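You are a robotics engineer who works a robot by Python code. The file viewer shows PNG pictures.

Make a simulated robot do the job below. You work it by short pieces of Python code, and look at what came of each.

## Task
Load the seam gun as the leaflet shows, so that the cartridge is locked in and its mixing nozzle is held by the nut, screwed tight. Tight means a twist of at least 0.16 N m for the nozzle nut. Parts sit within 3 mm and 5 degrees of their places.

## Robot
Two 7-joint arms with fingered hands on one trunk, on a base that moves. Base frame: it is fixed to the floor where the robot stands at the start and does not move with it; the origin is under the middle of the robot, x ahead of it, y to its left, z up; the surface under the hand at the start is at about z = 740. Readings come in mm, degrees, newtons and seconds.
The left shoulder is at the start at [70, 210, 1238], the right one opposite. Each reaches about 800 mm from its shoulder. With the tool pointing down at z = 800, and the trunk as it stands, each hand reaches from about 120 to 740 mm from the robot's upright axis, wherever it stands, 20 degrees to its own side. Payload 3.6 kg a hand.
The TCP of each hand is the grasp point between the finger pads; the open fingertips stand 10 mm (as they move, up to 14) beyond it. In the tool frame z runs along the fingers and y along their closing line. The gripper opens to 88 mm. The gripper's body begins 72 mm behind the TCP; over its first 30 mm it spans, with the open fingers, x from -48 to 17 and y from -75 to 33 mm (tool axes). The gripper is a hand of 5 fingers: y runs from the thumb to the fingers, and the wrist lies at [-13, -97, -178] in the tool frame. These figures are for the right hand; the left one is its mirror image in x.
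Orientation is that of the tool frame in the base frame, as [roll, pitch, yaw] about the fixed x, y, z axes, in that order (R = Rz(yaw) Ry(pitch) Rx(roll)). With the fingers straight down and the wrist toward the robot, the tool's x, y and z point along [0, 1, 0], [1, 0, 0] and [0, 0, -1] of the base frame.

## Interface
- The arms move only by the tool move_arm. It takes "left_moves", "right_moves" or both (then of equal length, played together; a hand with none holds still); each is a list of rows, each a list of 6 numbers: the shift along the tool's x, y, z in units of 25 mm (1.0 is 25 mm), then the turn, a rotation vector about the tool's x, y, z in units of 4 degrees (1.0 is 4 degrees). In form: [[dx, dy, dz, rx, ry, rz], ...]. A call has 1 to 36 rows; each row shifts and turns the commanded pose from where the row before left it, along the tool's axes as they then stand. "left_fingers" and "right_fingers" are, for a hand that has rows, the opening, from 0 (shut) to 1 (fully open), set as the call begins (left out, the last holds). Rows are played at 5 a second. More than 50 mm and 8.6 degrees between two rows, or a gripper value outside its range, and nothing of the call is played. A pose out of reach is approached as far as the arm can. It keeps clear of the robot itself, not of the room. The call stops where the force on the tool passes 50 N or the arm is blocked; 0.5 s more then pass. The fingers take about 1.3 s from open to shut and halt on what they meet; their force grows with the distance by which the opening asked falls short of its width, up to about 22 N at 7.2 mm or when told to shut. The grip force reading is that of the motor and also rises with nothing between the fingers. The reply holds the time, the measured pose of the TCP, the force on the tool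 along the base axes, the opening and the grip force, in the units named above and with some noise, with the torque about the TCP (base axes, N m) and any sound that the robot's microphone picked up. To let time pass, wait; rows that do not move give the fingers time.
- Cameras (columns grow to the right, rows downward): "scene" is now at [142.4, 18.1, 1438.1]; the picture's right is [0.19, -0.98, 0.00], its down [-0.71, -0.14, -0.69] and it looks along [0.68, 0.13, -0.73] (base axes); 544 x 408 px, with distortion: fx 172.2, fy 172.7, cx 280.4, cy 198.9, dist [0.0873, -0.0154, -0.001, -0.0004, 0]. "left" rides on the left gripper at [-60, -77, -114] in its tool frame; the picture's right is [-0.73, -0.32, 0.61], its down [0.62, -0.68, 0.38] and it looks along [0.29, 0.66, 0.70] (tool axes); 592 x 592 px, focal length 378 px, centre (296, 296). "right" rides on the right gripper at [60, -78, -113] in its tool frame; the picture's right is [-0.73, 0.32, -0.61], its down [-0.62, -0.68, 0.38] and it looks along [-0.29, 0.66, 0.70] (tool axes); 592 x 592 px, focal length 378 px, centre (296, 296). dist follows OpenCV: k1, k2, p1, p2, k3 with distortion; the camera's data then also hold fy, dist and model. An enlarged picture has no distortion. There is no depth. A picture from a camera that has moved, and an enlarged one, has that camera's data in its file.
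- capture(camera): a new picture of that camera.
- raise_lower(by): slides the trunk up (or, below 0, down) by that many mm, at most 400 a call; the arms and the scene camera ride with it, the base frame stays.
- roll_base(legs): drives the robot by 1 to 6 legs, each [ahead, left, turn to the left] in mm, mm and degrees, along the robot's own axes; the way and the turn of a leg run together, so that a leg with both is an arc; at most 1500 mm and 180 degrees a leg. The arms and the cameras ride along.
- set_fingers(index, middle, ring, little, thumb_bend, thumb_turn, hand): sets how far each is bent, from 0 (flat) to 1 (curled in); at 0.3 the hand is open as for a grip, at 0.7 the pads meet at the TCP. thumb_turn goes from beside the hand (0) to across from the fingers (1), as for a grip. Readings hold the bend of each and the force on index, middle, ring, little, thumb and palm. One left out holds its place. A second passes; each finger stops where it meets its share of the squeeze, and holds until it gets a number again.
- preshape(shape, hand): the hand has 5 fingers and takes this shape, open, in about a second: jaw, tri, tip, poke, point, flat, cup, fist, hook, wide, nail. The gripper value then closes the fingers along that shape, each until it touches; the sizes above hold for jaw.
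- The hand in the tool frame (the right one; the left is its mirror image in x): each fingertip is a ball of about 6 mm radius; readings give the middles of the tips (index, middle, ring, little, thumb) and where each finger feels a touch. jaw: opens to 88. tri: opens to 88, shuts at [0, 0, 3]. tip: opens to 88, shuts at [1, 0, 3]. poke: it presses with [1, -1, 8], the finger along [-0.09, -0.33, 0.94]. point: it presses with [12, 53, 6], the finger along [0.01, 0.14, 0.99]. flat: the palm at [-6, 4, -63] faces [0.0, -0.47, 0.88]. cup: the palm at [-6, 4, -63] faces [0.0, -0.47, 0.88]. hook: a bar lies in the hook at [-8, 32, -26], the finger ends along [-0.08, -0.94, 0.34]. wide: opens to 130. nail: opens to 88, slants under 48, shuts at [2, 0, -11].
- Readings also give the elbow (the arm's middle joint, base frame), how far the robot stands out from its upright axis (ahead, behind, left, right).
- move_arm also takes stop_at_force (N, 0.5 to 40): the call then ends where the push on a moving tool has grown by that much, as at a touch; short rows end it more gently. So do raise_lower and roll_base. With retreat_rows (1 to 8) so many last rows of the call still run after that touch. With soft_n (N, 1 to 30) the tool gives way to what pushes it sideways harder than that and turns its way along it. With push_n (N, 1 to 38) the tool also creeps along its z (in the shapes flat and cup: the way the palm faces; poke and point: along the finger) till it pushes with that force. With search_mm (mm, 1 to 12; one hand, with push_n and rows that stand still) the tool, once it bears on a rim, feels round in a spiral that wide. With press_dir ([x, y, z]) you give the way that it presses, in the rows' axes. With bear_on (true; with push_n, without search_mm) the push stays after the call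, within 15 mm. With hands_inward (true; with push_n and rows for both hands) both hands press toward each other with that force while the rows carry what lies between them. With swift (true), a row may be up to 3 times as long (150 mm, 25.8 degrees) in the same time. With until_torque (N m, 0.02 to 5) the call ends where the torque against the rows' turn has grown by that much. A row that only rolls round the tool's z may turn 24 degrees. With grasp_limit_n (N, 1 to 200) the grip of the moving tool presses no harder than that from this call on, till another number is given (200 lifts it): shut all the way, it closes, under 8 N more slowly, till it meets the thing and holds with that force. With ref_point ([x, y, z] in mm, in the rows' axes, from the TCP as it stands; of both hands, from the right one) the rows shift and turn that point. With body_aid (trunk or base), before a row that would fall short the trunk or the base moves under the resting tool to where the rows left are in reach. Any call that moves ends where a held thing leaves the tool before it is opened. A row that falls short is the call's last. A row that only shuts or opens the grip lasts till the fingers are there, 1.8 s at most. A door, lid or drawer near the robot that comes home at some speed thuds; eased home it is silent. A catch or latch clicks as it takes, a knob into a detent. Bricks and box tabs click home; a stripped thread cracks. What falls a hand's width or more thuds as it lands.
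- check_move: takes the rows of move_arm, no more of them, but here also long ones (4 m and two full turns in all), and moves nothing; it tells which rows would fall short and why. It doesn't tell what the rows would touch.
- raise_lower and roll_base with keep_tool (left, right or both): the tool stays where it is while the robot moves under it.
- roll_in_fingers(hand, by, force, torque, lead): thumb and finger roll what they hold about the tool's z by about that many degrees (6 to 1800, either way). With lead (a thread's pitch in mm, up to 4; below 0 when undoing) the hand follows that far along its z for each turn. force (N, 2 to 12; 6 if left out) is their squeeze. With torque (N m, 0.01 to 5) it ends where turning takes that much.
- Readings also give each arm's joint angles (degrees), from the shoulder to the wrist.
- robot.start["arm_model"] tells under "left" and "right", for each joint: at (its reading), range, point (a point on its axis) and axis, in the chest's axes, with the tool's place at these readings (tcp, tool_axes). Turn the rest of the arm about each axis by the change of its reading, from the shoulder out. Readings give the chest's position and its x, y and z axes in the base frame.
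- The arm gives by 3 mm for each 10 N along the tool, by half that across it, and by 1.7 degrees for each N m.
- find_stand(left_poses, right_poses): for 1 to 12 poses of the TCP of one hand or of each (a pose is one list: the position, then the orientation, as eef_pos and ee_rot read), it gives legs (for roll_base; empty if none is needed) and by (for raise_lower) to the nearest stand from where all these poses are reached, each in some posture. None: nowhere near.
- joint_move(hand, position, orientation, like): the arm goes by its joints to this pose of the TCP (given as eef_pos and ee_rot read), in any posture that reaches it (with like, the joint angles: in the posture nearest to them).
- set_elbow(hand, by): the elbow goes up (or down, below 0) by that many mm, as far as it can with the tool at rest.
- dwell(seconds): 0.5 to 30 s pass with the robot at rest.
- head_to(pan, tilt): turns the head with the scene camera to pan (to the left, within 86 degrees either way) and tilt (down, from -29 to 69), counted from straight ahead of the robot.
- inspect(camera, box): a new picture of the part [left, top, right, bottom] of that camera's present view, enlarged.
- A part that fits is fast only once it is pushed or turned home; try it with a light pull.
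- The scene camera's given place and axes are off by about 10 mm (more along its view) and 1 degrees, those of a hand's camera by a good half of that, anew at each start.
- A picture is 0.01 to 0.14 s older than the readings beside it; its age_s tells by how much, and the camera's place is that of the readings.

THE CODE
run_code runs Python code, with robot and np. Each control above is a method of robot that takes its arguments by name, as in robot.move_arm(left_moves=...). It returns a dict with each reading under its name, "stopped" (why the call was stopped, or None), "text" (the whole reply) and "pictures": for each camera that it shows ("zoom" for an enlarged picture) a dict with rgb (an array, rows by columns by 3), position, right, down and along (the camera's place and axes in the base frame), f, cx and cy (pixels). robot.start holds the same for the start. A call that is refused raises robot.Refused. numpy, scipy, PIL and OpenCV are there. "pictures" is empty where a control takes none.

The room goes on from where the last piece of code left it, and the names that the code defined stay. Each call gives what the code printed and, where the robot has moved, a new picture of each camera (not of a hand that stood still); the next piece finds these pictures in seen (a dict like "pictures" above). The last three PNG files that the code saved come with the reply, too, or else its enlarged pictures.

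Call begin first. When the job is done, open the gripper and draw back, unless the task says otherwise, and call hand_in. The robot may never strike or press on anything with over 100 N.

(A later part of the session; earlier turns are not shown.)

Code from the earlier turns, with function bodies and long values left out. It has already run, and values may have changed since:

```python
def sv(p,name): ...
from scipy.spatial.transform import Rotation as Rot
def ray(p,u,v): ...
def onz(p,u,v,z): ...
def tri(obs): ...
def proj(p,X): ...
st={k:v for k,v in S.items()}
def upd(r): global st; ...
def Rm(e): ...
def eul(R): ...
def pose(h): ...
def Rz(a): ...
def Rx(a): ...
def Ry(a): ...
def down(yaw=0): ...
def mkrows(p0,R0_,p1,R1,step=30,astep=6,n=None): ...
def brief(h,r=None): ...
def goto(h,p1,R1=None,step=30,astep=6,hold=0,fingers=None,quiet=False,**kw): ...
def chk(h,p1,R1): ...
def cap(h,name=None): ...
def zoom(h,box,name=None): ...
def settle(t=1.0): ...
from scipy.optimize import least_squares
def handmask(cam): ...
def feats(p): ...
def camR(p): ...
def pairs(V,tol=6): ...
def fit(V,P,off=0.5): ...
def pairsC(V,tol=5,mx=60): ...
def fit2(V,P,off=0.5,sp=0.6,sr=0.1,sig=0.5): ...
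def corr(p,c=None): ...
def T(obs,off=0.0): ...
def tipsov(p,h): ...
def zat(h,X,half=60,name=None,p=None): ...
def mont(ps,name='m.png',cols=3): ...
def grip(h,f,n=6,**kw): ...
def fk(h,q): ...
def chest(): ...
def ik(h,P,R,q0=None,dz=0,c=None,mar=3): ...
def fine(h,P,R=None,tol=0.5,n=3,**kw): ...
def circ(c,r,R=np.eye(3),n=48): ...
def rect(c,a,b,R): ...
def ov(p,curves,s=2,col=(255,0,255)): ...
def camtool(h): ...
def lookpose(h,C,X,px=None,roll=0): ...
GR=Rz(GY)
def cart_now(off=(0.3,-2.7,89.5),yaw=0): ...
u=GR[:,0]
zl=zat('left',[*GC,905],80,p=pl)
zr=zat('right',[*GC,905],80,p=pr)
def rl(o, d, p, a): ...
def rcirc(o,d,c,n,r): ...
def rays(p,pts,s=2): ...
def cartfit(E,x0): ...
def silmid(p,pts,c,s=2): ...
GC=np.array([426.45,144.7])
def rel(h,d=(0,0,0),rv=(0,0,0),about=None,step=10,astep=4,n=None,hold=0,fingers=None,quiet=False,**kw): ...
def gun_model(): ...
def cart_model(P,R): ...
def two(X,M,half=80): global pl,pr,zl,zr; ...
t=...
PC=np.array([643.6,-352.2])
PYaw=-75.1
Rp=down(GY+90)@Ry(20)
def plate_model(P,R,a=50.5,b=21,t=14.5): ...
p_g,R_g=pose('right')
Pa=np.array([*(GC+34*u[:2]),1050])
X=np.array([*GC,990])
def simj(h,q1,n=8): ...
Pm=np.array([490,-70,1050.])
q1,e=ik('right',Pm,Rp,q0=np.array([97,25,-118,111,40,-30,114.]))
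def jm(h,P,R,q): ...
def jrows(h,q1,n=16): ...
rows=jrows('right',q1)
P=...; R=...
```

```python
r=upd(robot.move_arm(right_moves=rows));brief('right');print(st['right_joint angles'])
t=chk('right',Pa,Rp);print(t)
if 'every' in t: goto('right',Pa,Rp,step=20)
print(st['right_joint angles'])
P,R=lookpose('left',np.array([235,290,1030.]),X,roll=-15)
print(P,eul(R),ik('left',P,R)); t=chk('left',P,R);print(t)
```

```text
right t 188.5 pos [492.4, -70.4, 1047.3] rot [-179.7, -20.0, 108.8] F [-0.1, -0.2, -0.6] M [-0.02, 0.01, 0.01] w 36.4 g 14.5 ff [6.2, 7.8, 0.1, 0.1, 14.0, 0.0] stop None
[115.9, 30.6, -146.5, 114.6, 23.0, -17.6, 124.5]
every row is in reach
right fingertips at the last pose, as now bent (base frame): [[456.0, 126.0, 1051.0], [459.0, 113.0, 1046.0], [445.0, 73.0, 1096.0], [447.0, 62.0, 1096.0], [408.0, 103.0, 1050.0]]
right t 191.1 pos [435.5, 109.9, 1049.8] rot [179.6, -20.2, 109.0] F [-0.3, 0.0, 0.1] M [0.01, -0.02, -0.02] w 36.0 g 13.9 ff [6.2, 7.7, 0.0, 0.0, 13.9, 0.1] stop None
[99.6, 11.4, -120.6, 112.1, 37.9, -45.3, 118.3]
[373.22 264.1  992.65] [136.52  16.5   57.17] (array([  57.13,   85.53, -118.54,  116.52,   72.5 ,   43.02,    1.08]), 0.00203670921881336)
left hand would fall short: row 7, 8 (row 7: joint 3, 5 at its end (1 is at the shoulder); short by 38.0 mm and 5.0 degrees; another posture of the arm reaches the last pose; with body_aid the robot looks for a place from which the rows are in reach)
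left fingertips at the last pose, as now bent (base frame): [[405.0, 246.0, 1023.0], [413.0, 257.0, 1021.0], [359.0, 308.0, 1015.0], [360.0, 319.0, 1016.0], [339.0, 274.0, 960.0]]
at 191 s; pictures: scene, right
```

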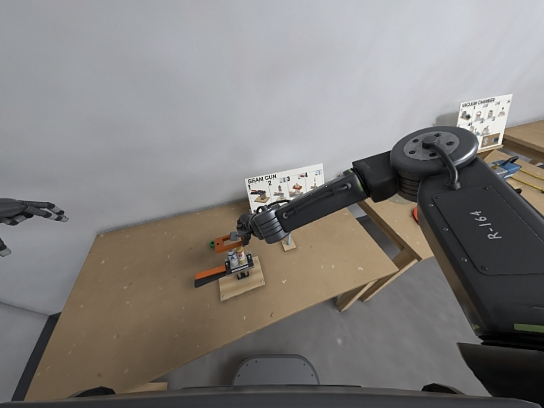

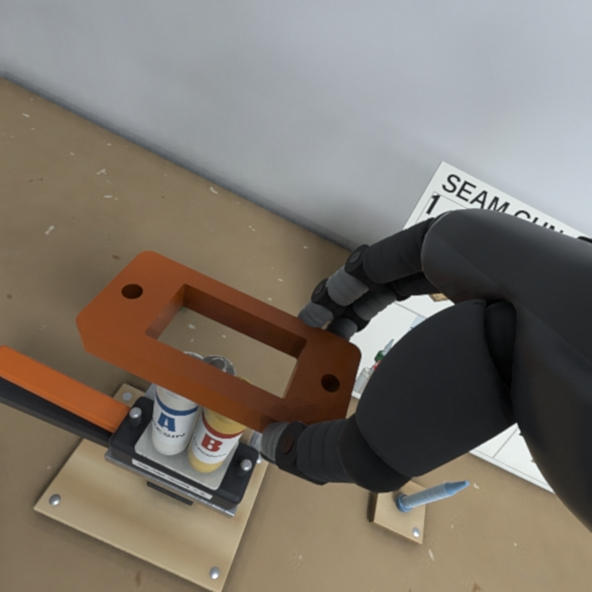

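```python
opts=[]
for C in ([351,362,1080],[351,362,1110],[310,350,1080],[400,380,1090]):
  for px in ((420,250),(420,130)):
   for roll in(-25,0):
    P,R=lookpose('left',np.array(C,float),X,px=px,roll=roll)
    t=chk('left',P,R)
    opts.append((P,R))
    print(len(opts)-1,C,px,roll,np.round(P),np.round(eul(R)),t[:60].split('\n')[0],'idx',np.round(P+R@[-5,50,3]),'th',np.round(P+R@[0,-50,3]))
```

```text
0 [351, 362, 1080] (420, 250) -25 [ 443.  276. 1008.] [151.  24.  31.] every row is in reach idx [ 471.  240. 1030.] th [412. 306. 983.]
1 [351, 362, 1080] (420, 250) 0 [ 452.  269. 1033.] [148.   1.  21.] every row is in reach idx [ 464.  226. 1058.] th [ 437.  306. 1004.]
2 [351, 362, 1080] (420, 130) -25 [430. 304. 973.] [170.  27.  45.] every row is in reach idx [464. 267. 980.] th [392. 335. 962.]
3 [351, 362, 1080] (420, 130) 0 [ 457.  301. 1001.] [162.   5.  33.] every row is in reach idx [ 480.  259. 1014.] th [430. 339. 982.]
4 [351, 362, 1110] (420, 250) -25 [ 441.  284. 1026.] [157.  23.  34.] every row is in reach idx [ 469.  246. 1043.] th [ 409.  317. 1006.]
5 [351, 362, 1110] (420, 250) 0 [ 450.  274. 1050.] [154.   1.  21.] every row is in reach idx [ 463.  229. 1070.] th [ 434.  314. 1026.]
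6 [351, 362, 1110] (420, 130) -25 [426. 315. 995.] [176.  24.  47.] every row is in reach idx [460. 278. 997.] th [388. 347. 989.]
7 [351, 362, 1110] (420, 130) 0 [ 454.  310. 1021.] [168.   3.  34.] every row is in reach idx [ 477.  266. 1029.] th [ 426.  350. 1008.]
8 [310, 350, 1080] (420, 250) -25 [ 417.  282. 1009.] [150.  25.  41.] left hand would fall short: row 6, 7 (row 6: joint 5 at its  idx [ 450.  251. 1031.] th [381. 306. 983.]
9 [310, 350, 1080] (420, 250) 0 [ 427.  276. 1034.] [147.   1.  32.] left hand would fall short: row 7 (row 7: joint 3, 5 at its  idx [ 446.  237. 1059.] th [ 405.  310. 1005.]
10 [310, 350, 1080] (420, 130) -25 [399. 306. 973.] [170.  27.  55.] every row is in reach idx [438. 276. 981.] th [356. 330. 963.]
11 [310, 350, 1080] (420, 130) 0 [ 425.  309. 1001.] [161.   5.  44.] every row is in reach idx [ 456.  271. 1015.] th [392. 341. 983.]
12 [400, 380, 1090] (420, 250) -25 [ 471.  278. 1015.] [152.  24.  19.] every row is in reach idx [ 490.  236. 1036.] th [447. 315. 991.]
13 [400, 380, 1090] (420, 250) 0 [ 478.  268. 1040.] [149.   1.   9.] every row is in reach idx [ 480.  223. 1063.] th [ 471.  309. 1012.]
14 [400, 380, 1090] (420, 130) -25 [464. 308. 981.] [172.  26.  33.] every row is in reach idx [489. 265. 987.] th [434. 347. 971.]
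15 [400, 380, 1090] (420, 130) 0 [ 490.  300. 1008.] [163.   4.  21.] every row is in reach idx [ 503.  252. 1020.] th [472. 343. 991.]
at 191 s; pictures: scene
```

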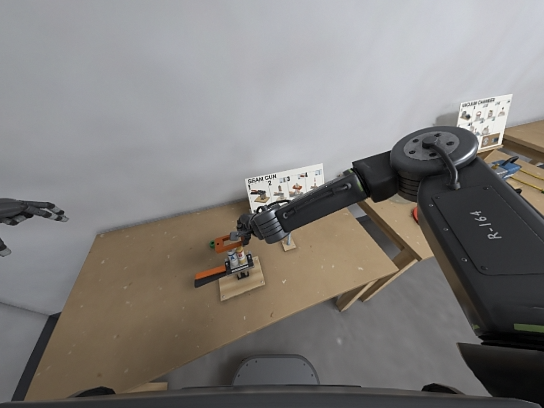

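```python
goto('left',*opts[3]); settle()
# plate pose in the right tool frame from the pick
P_off=R_g.T@(np.array([*(PC+[0.3,0]),739.7])-p_g); R_off=R_g.T@Rz(PYaw)
def plate_now():
    p,R=pose('right'); return p+R@P_off,R@R_off
print(plate_now()[0],eul(plate_now()[1]))
def plate_model(P,R,a=50.5,b=21.7,t=14.5):
    f=lambda v:np.array(P,float)+R@np.array(v,float)
    return [rect(f([0,0,0]),a,b,R),rect(f([0,0,t]),a,b,R),rect(f([0,0,t]),27.3,13.7,R),circ(f([41,0,t]),3.7,R),circ(f([-41,0,t]),3.7,R)]
Pn,Rn=plate_now()
rel('right',[*(GC-Pn[:2]),0]); 
rel('right',[0,0,1003-Pn[2]],step=6,stop_at_force=2); settle(); print(plate_now()[0],eul(plate_now()[1]))
two([*GC,1000],plate_model(*plate_now())+cart_model([*GC,889.5],GR)[2:6]+gun_model()[2:4]+gun_model()[6:8],half=150)
```

```text
left t 193.8 pos [456.0, 302.1, 999.3] rot [161.5, 4.9, 33.2] F [-0.4, -0.7, -0.1] M [0.0, 0.02, -0.04] w 80.5 g 0.1 ff [0.1, 0.1, 0.0, 0.1, 0.0, 0.0] stop None
[ 424.77  141.86 1036.72] [  0.19   0.2  -71.07]
right t 195.4 pos [438.1, 114.5, 1051.1] rot [179.8, -20.1, 109.1] F [0.0, -0.2, 0.3] M [-0.03, 0.0, 0.01] w 36.0 g 14.5 ff [6.2, 7.8, 0.0, 0.0, 13.9, 0.0] stop None
right t 197.2 pos [436.9, 113.1, 1018.1] rot [179.7, -20.1, 109.1] F [-0.5, -0.6, 0.5] M [-0.03, 0.04, -0.02] w 36.0 g 13.8 ff [6.1, 7.7, 0.1, 0.1, 14.0, 0.0] stop None
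[ 425.89  144.66 1004.92] [  0.09   0.2  -71.13]
at 198 s; pictures: scene, right, left, l.png, r.png
```

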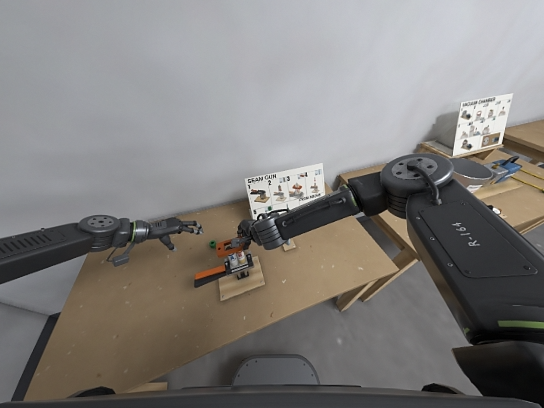

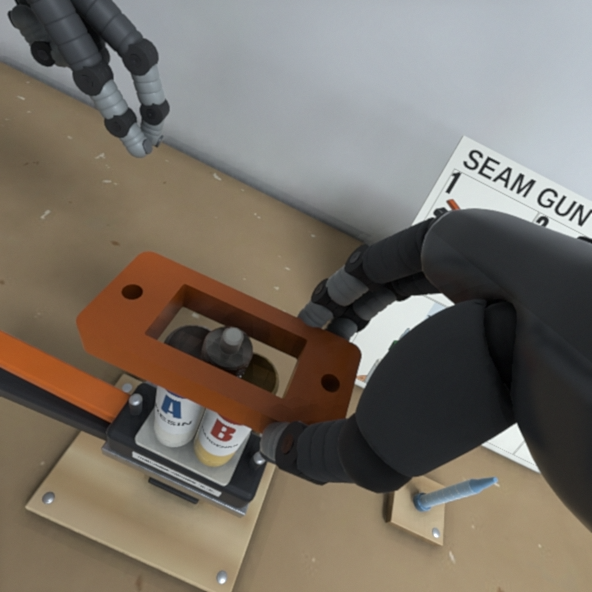

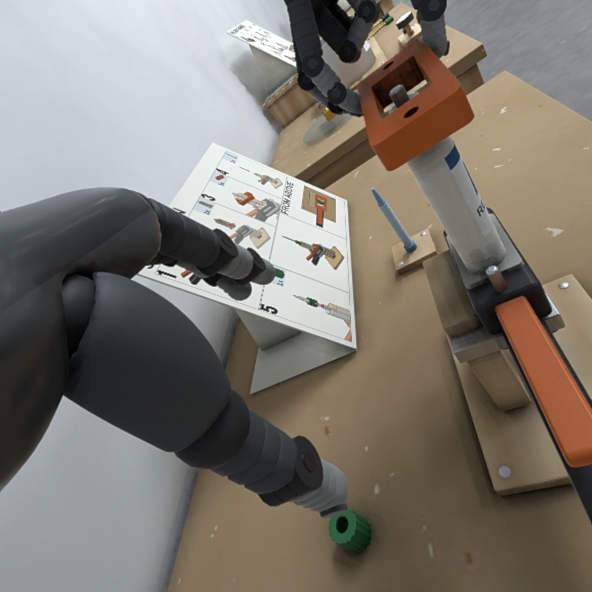

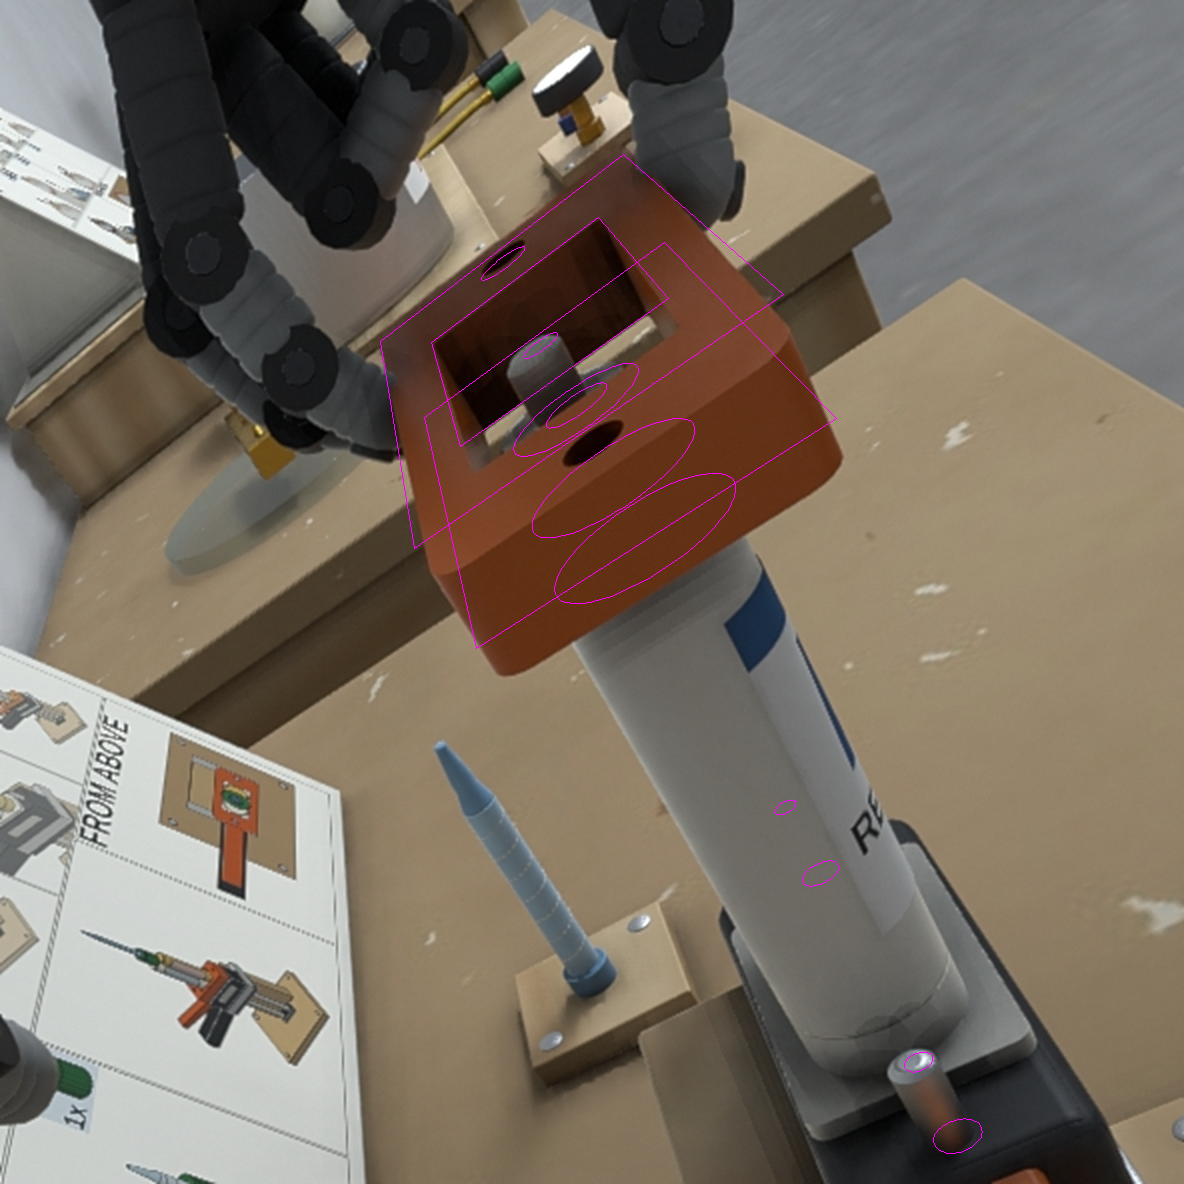

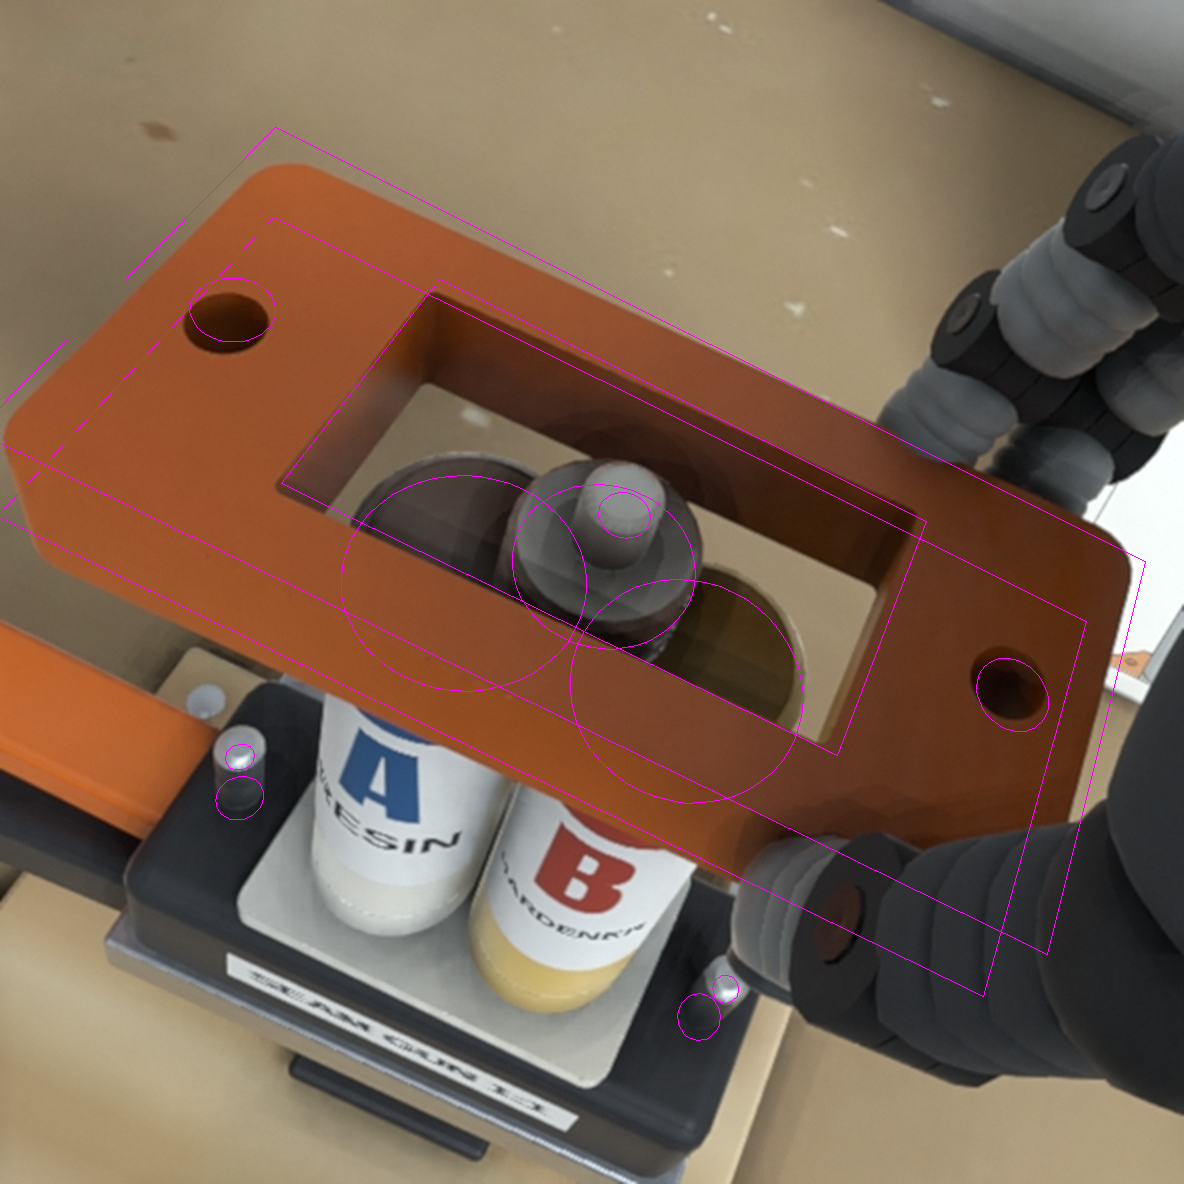

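```python
def platefit(obs,fixed,P0,R0_):
    # obs: (view idx, local point, u,v); fixed: (view idx, world pt,u,v); views zl,zr
    Q=[corr(zl),corr(zr)]
    def res(x):
        R=Rot.from_rotvec(x[3:6],degrees=True).as_matrix()@R0_;P=P0+x[:3];out=[]
        for i,X,u_,v_ in [(i,P+R@np.array(l,float),a,b) for i,l,a,b in obs]+fixed:
            o,d=ray(Q[i],u_/2,v_/2);o=o+x[6+3*i:9+3*i];w=np.array(X)-o;out+=list(w-(w@d)*d)
        return np.r_[out,x[6:]*0.25]
    s=least_squares(res,np.zeros(12));x=s.x
    print('res',np.linalg.norm(s.fun[:-6].reshape(-1,3),axis=1),'cam',x[6:])
    return P0+x[:3],Rot.from_rotvec(x[3:6],degrees=True).as_matrix()@R0_
HA,HB=(-41,0,14.5),(41,0,14.5);WAb,WAf,WBb,WBf=(-27.3,13.7,14.5),(-27.3,-13.7,14.5),(27.3,13.7,14.5),(27.3,-13.7,14.5)
TIP=[*GC,1016.8];PINA=[*(GC-40.8*u[:2]),906.5];PINB=[*(GC+40.8*u[:2]),906.5]
Pf,Rf=platefit([(0,HA,593,443),(0,HB,503,257),(0,WBf,603,217),(0,WBb,432,342),(0,WAf,679,327),(0,WAb,474,469),
 (1,HA,226,323),(1,HB,1010,683),(1,WAb,433,292),(1,WAf,275,487),(1,WBb,919,516),(1,WBf,825,744)],
 [(0,TIP,540,347),(0,PINA,914,1063),(1,TIP,623,495),(1,PINA,240,748),(1,PINB,727,978)],*plate_now())
print(Pf,eul(Rf),'in gun frame',GR.T@(Pf-[*GC,0]),Rot.from_matrix(GR.T@Rf).as_rotvec(degrees=True))
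```

```text
res [0.24 0.15 0.25 0.35 0.21 0.27 0.29 0.22 0.29 0.19 0.29 0.21 0.48 0.13 0.41 0.17 0.3 ] cam [-0.63  0.26  0.24 -0.84 -1.06 -0.42]
[ 425.42  143.89 1003.27] [  0.04  -3.48 -71.66] in gun frame [   0.43   -1.24 1003.27] [ 0.02 -3.48 -0.65]
at 198 s; pictures: none, as the robot has not moved
```

```python
rv=Rot.from_matrix(GR@Rf.T).as_rotvec(degrees=True)
rel('right',[*(GC-Pf[:2]),0],rv,about=Pf,n=2)
rel('right',[0,0,995-Pf[2]],n=4,hold=1,stop_at_force=2); settle(0.5);brief('right')
two([*GC,1000],plate_model([*GC,995],GR)+cart_model([*GC,889.8],GR)[2:6]+gun_model()[2:4]+gun_model()[6:8],half=150)
```

```text
right t 199.0 pos [438.8, 113.7, 1014.5] rot [179.8, -23.4, 109.9] F [0.3, -0.4, 0.7] M [-0.01, 0.0, 0.01] w 36.0 g 13.8 ff [6.2, 7.7, 0.1, 0.0, 13.9, 0.0] stop None
right t 200.2 pos [439.0, 113.0, 1006.9] rot [179.7, -23.4, 110.0] F [0.8, 0.5, -0.3] M [0.0, 0.01, 0.02] w 36.0 g 14.3 ff [6.2, 7.8, 0.1, 0.0, 13.9, 0.0] stop None
right t 200.7 pos [439.0, 113.1, 1007.0] rot [179.7, -23.4, 109.9] F [-0.9, -0.8, 0.1] M [-0.02, 0.0, -0.01] w 36.0 g 13.8 ff [6.2, 7.7, 0.1, 0.0, 13.9, 0.0] stop None
at 201 s; pictures: scene, right, l.png, r.png
```

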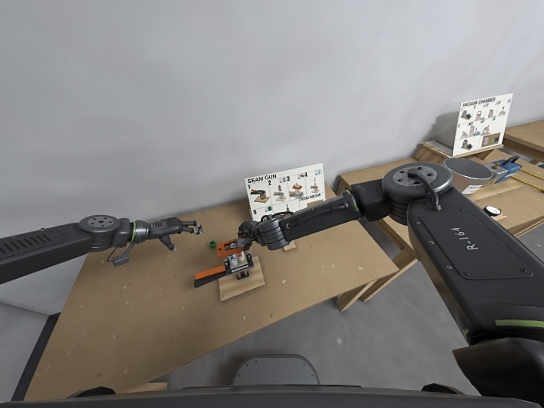

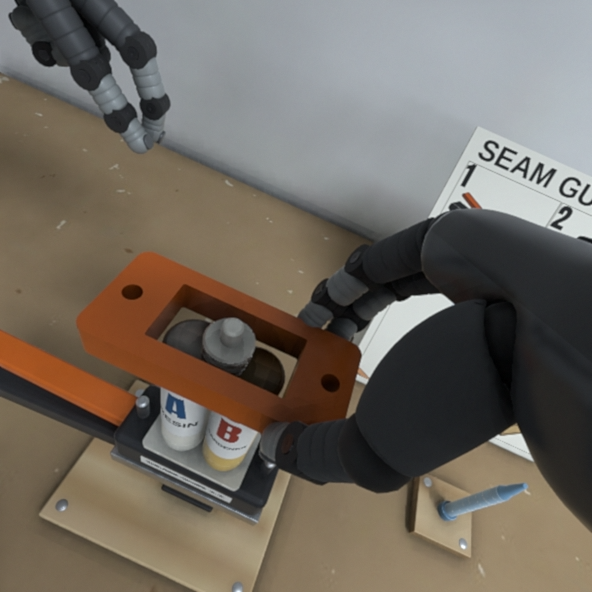

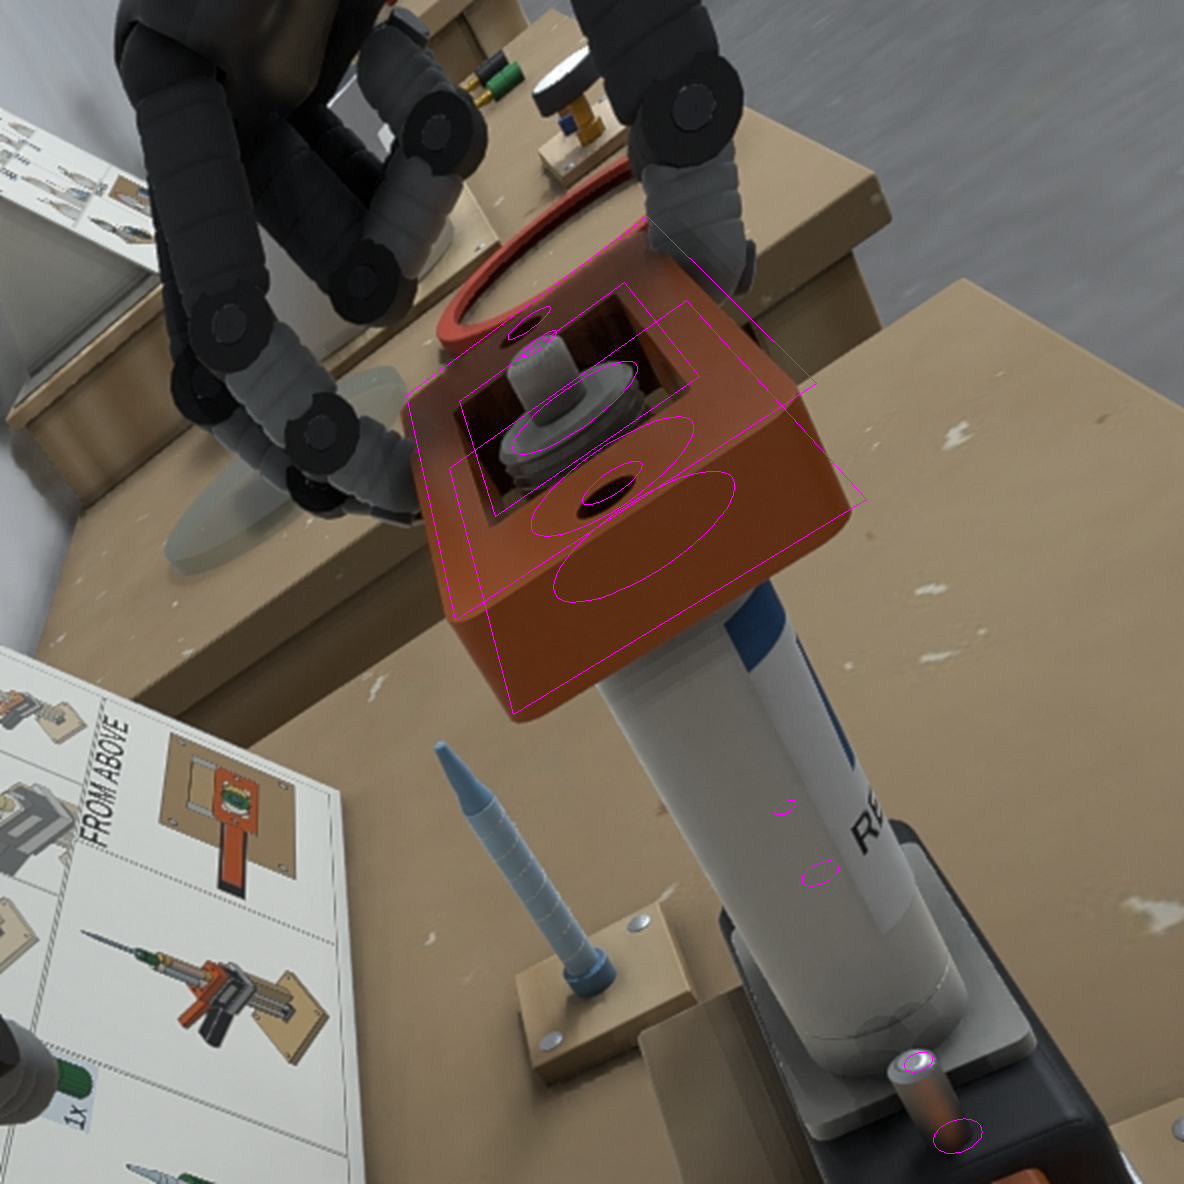

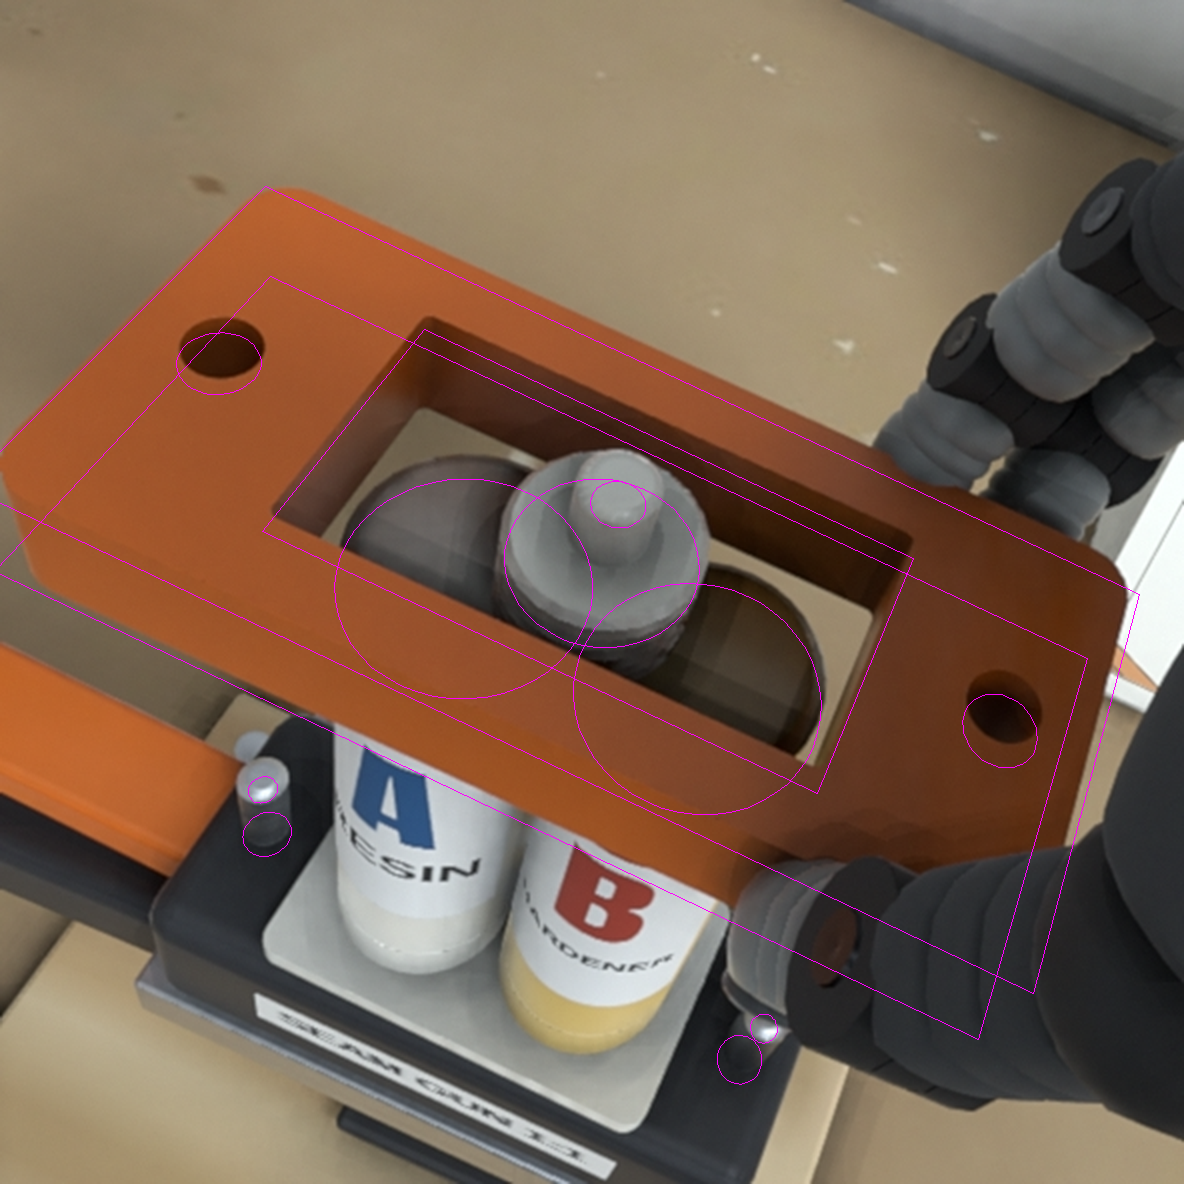

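```python
for i in range(3):
    r=rel('right',[0,0,-8],n=6,hold=2,stop_at_force=2.5)
    if r['stopped']: break
settle(0.5);brief('right')
zz=pose('right')[0][2]-12
two([*GC,985],plate_model([*GC,zz],GR)+cart_model([*GC,889.8],GR)[2:6]+gun_model()[2:4]+gun_model()[6:8],half=150)
```

```text
right t 202.5 pos [438.1, 114.4, 998.2] rot [179.7, -23.4, 109.9] F [0.1, -0.6, -0.8] M [-0.06, -0.02, -0.01] w 35.8 g 14.1 ff [5.7, 7.6, 0.0, 0.1, 13.2, 0.1] stop None
right t 204.3 pos [438.6, 115.0, 991.7] rot [179.7, -23.4, 109.9] F [0.0, -0.1, -0.7] M [-0.01, 0.01, 0.02] w 35.8 g 13.4 ff [5.5, 8.3, 0.0, 0.1, 14.0, 0.0] stop None
right t 206.1 pos [438.2, 113.5, 983.1] rot [179.7, -23.4, 109.9] F [1.2, 0.5, 0.2] M [0.0, -0.01, -0.02] w 36.0 g 13.8 ff [6.4, 8.1, 0.0, 0.0, 14.3, 0.1] stop None
right t 206.6 pos [438.1, 113.6, 983.2] rot [179.7, -23.4, 109.9] F [0.0, 0.2, 0.2] M [-0.03, 0.02, 0.01] w 36.0 g 14.0 ff [6.3, 8.2, 0.0, 0.0, 14.4, 0.0] stop None
at 207 s; pictures: scene, right, l.png, r.png
```

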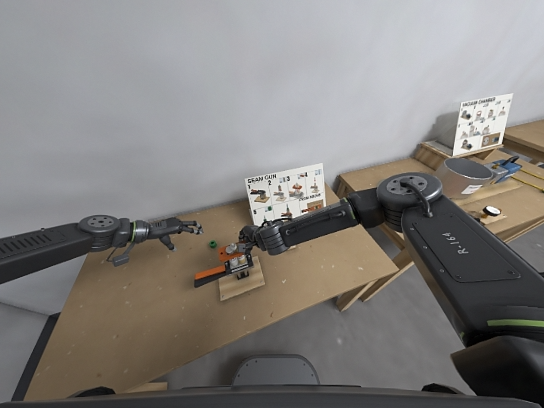

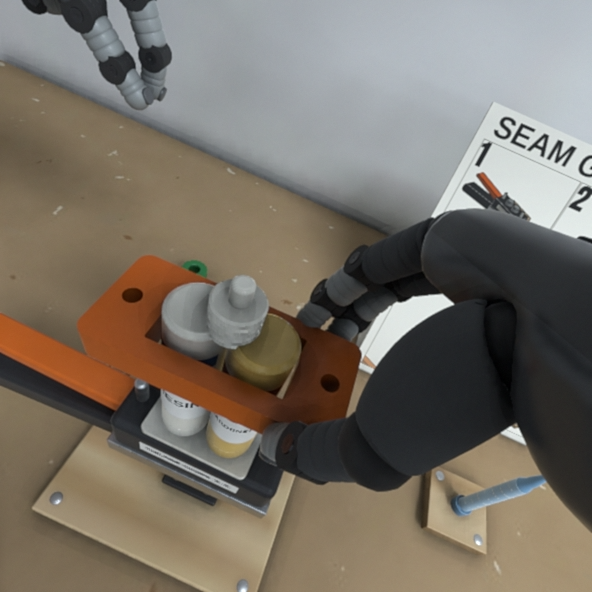

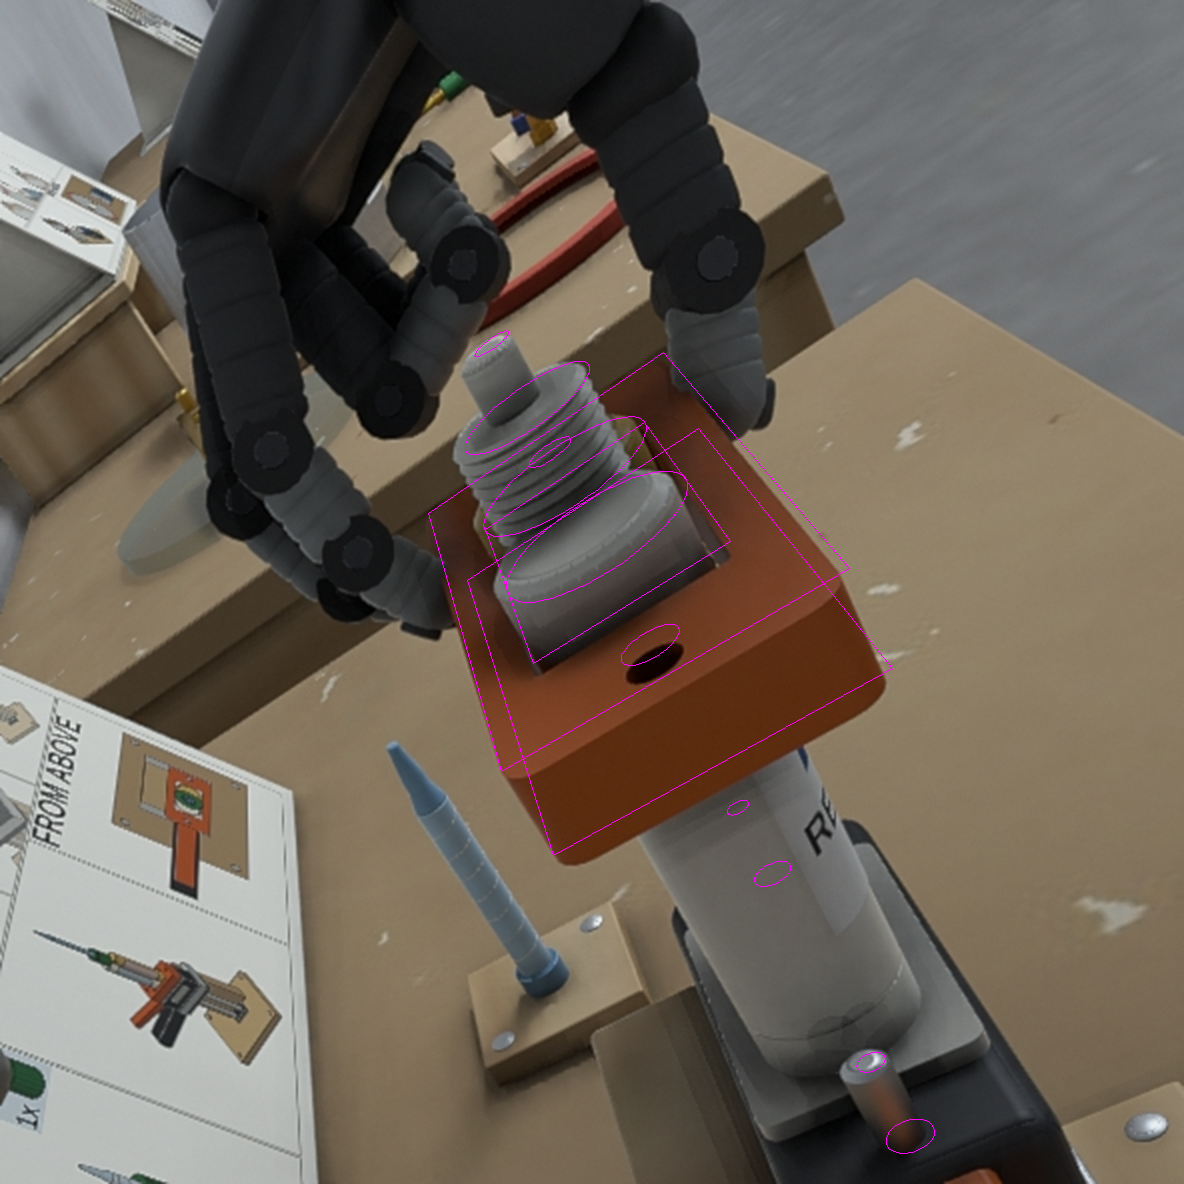

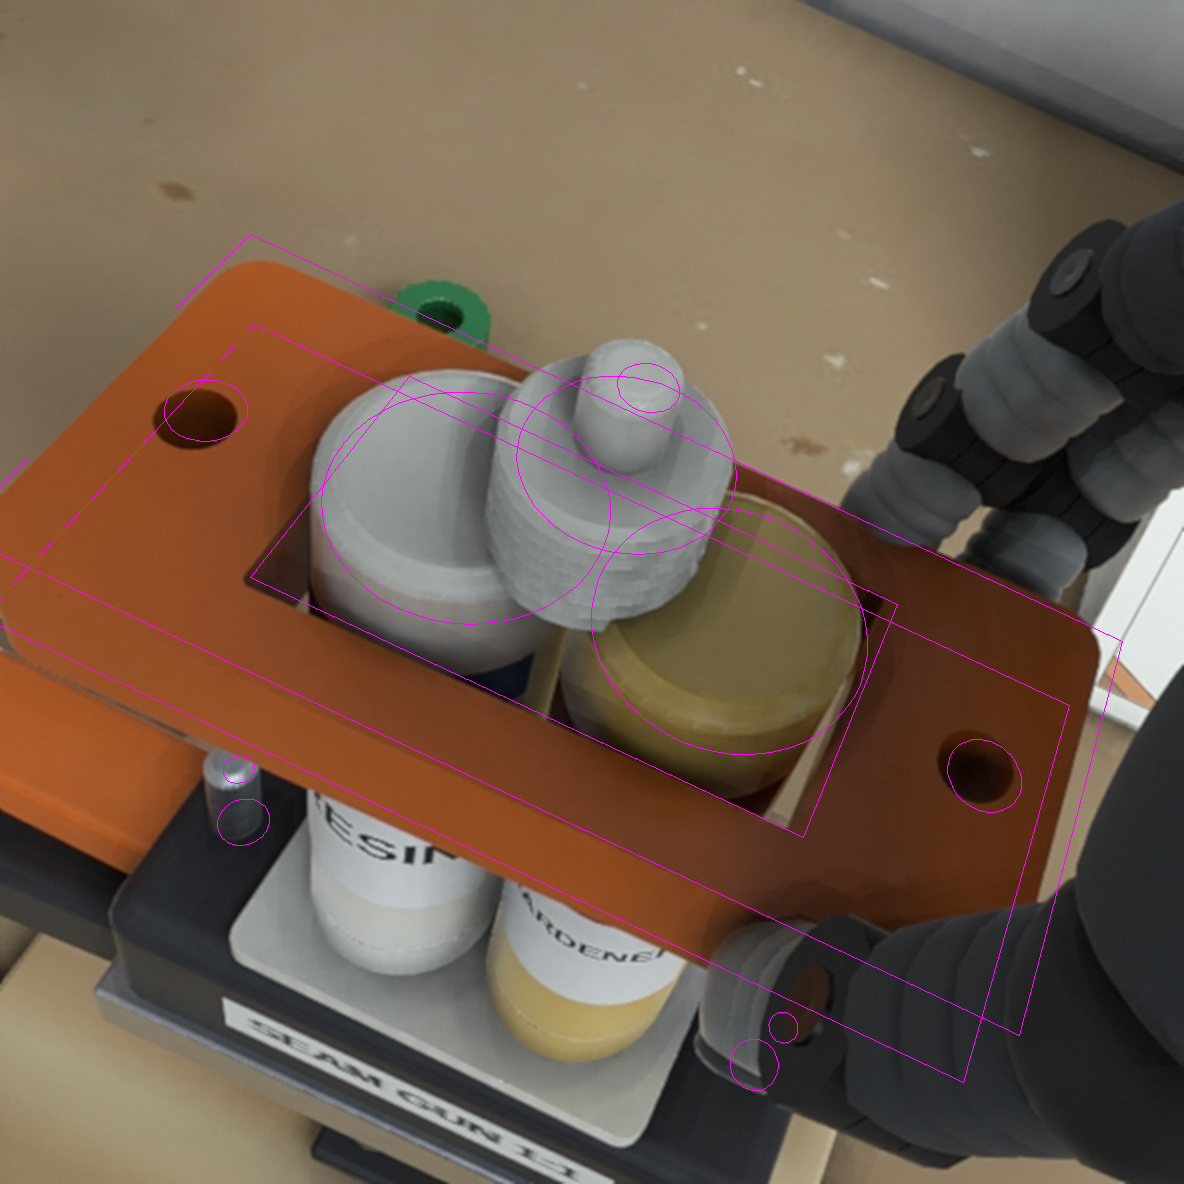

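```python
for i in range(4):
    r=rel('right',[0,0,-15],n=7,hold=2,stop_at_force=2.5)
    if r['stopped']: break
settle(0.5);brief('right')
zz=pose('right')[0][2]-12
two([*GC,930],plate_model([*GC,zz],GR)+gun_model()[2:4]+gun_model()[6:8],half=160)
```

```text
right t 208.6 pos [439.4, 114.2, 967.3] rot [179.7, -23.4, 109.9] F [-0.3, -0.5, 0.5] M [0.0, 0.0, 0.05] w 36.0 g 14.3 ff [6.4, 8.1, 0.0, 0.0, 14.3, 0.0] stop None
right t 210.6 pos [439.9, 115.3, 951.7] rot [179.7, -23.4, 109.9] F [-0.2, -0.6, 0.2] M [0.0, -0.01, -0.01] w 36.0 g 13.9 ff [6.3, 8.1, 0.1, 0.0, 14.4, 0.1] stop None
right t 212.6 pos [438.6, 113.9, 936.8] rot [179.7, -23.4, 109.9] F [-0.6, -0.1, -0.7] M [0.0, 0.0, -0.02] w 35.9 g 13.7 ff [6.4, 7.9, 0.0, 0.1, 14.3, 0.1] stop None
right t 214.6 pos [439.7, 113.5, 922.6] rot [179.7, -23.4, 109.9] F [-0.1, -0.3, 0.0] M [0.0, 0.02, -0.05] w 35.7 g 13.8 ff [6.5, 7.3, 0.0, 0.0, 13.7, 0.0] stop None
right t 215.1 pos [439.7, 113.5, 922.6] rot [179.7, -23.4, 109.9] F [-0.2, -0.2, 0.0] M [0.0, 0.0, -0.02] w 35.6 g 14.0 ff [6.4, 6.9, 0.0, 0.0, 13.2, 0.0] stop None
at 215 s; pictures: scene, right, l.png, r.png
```

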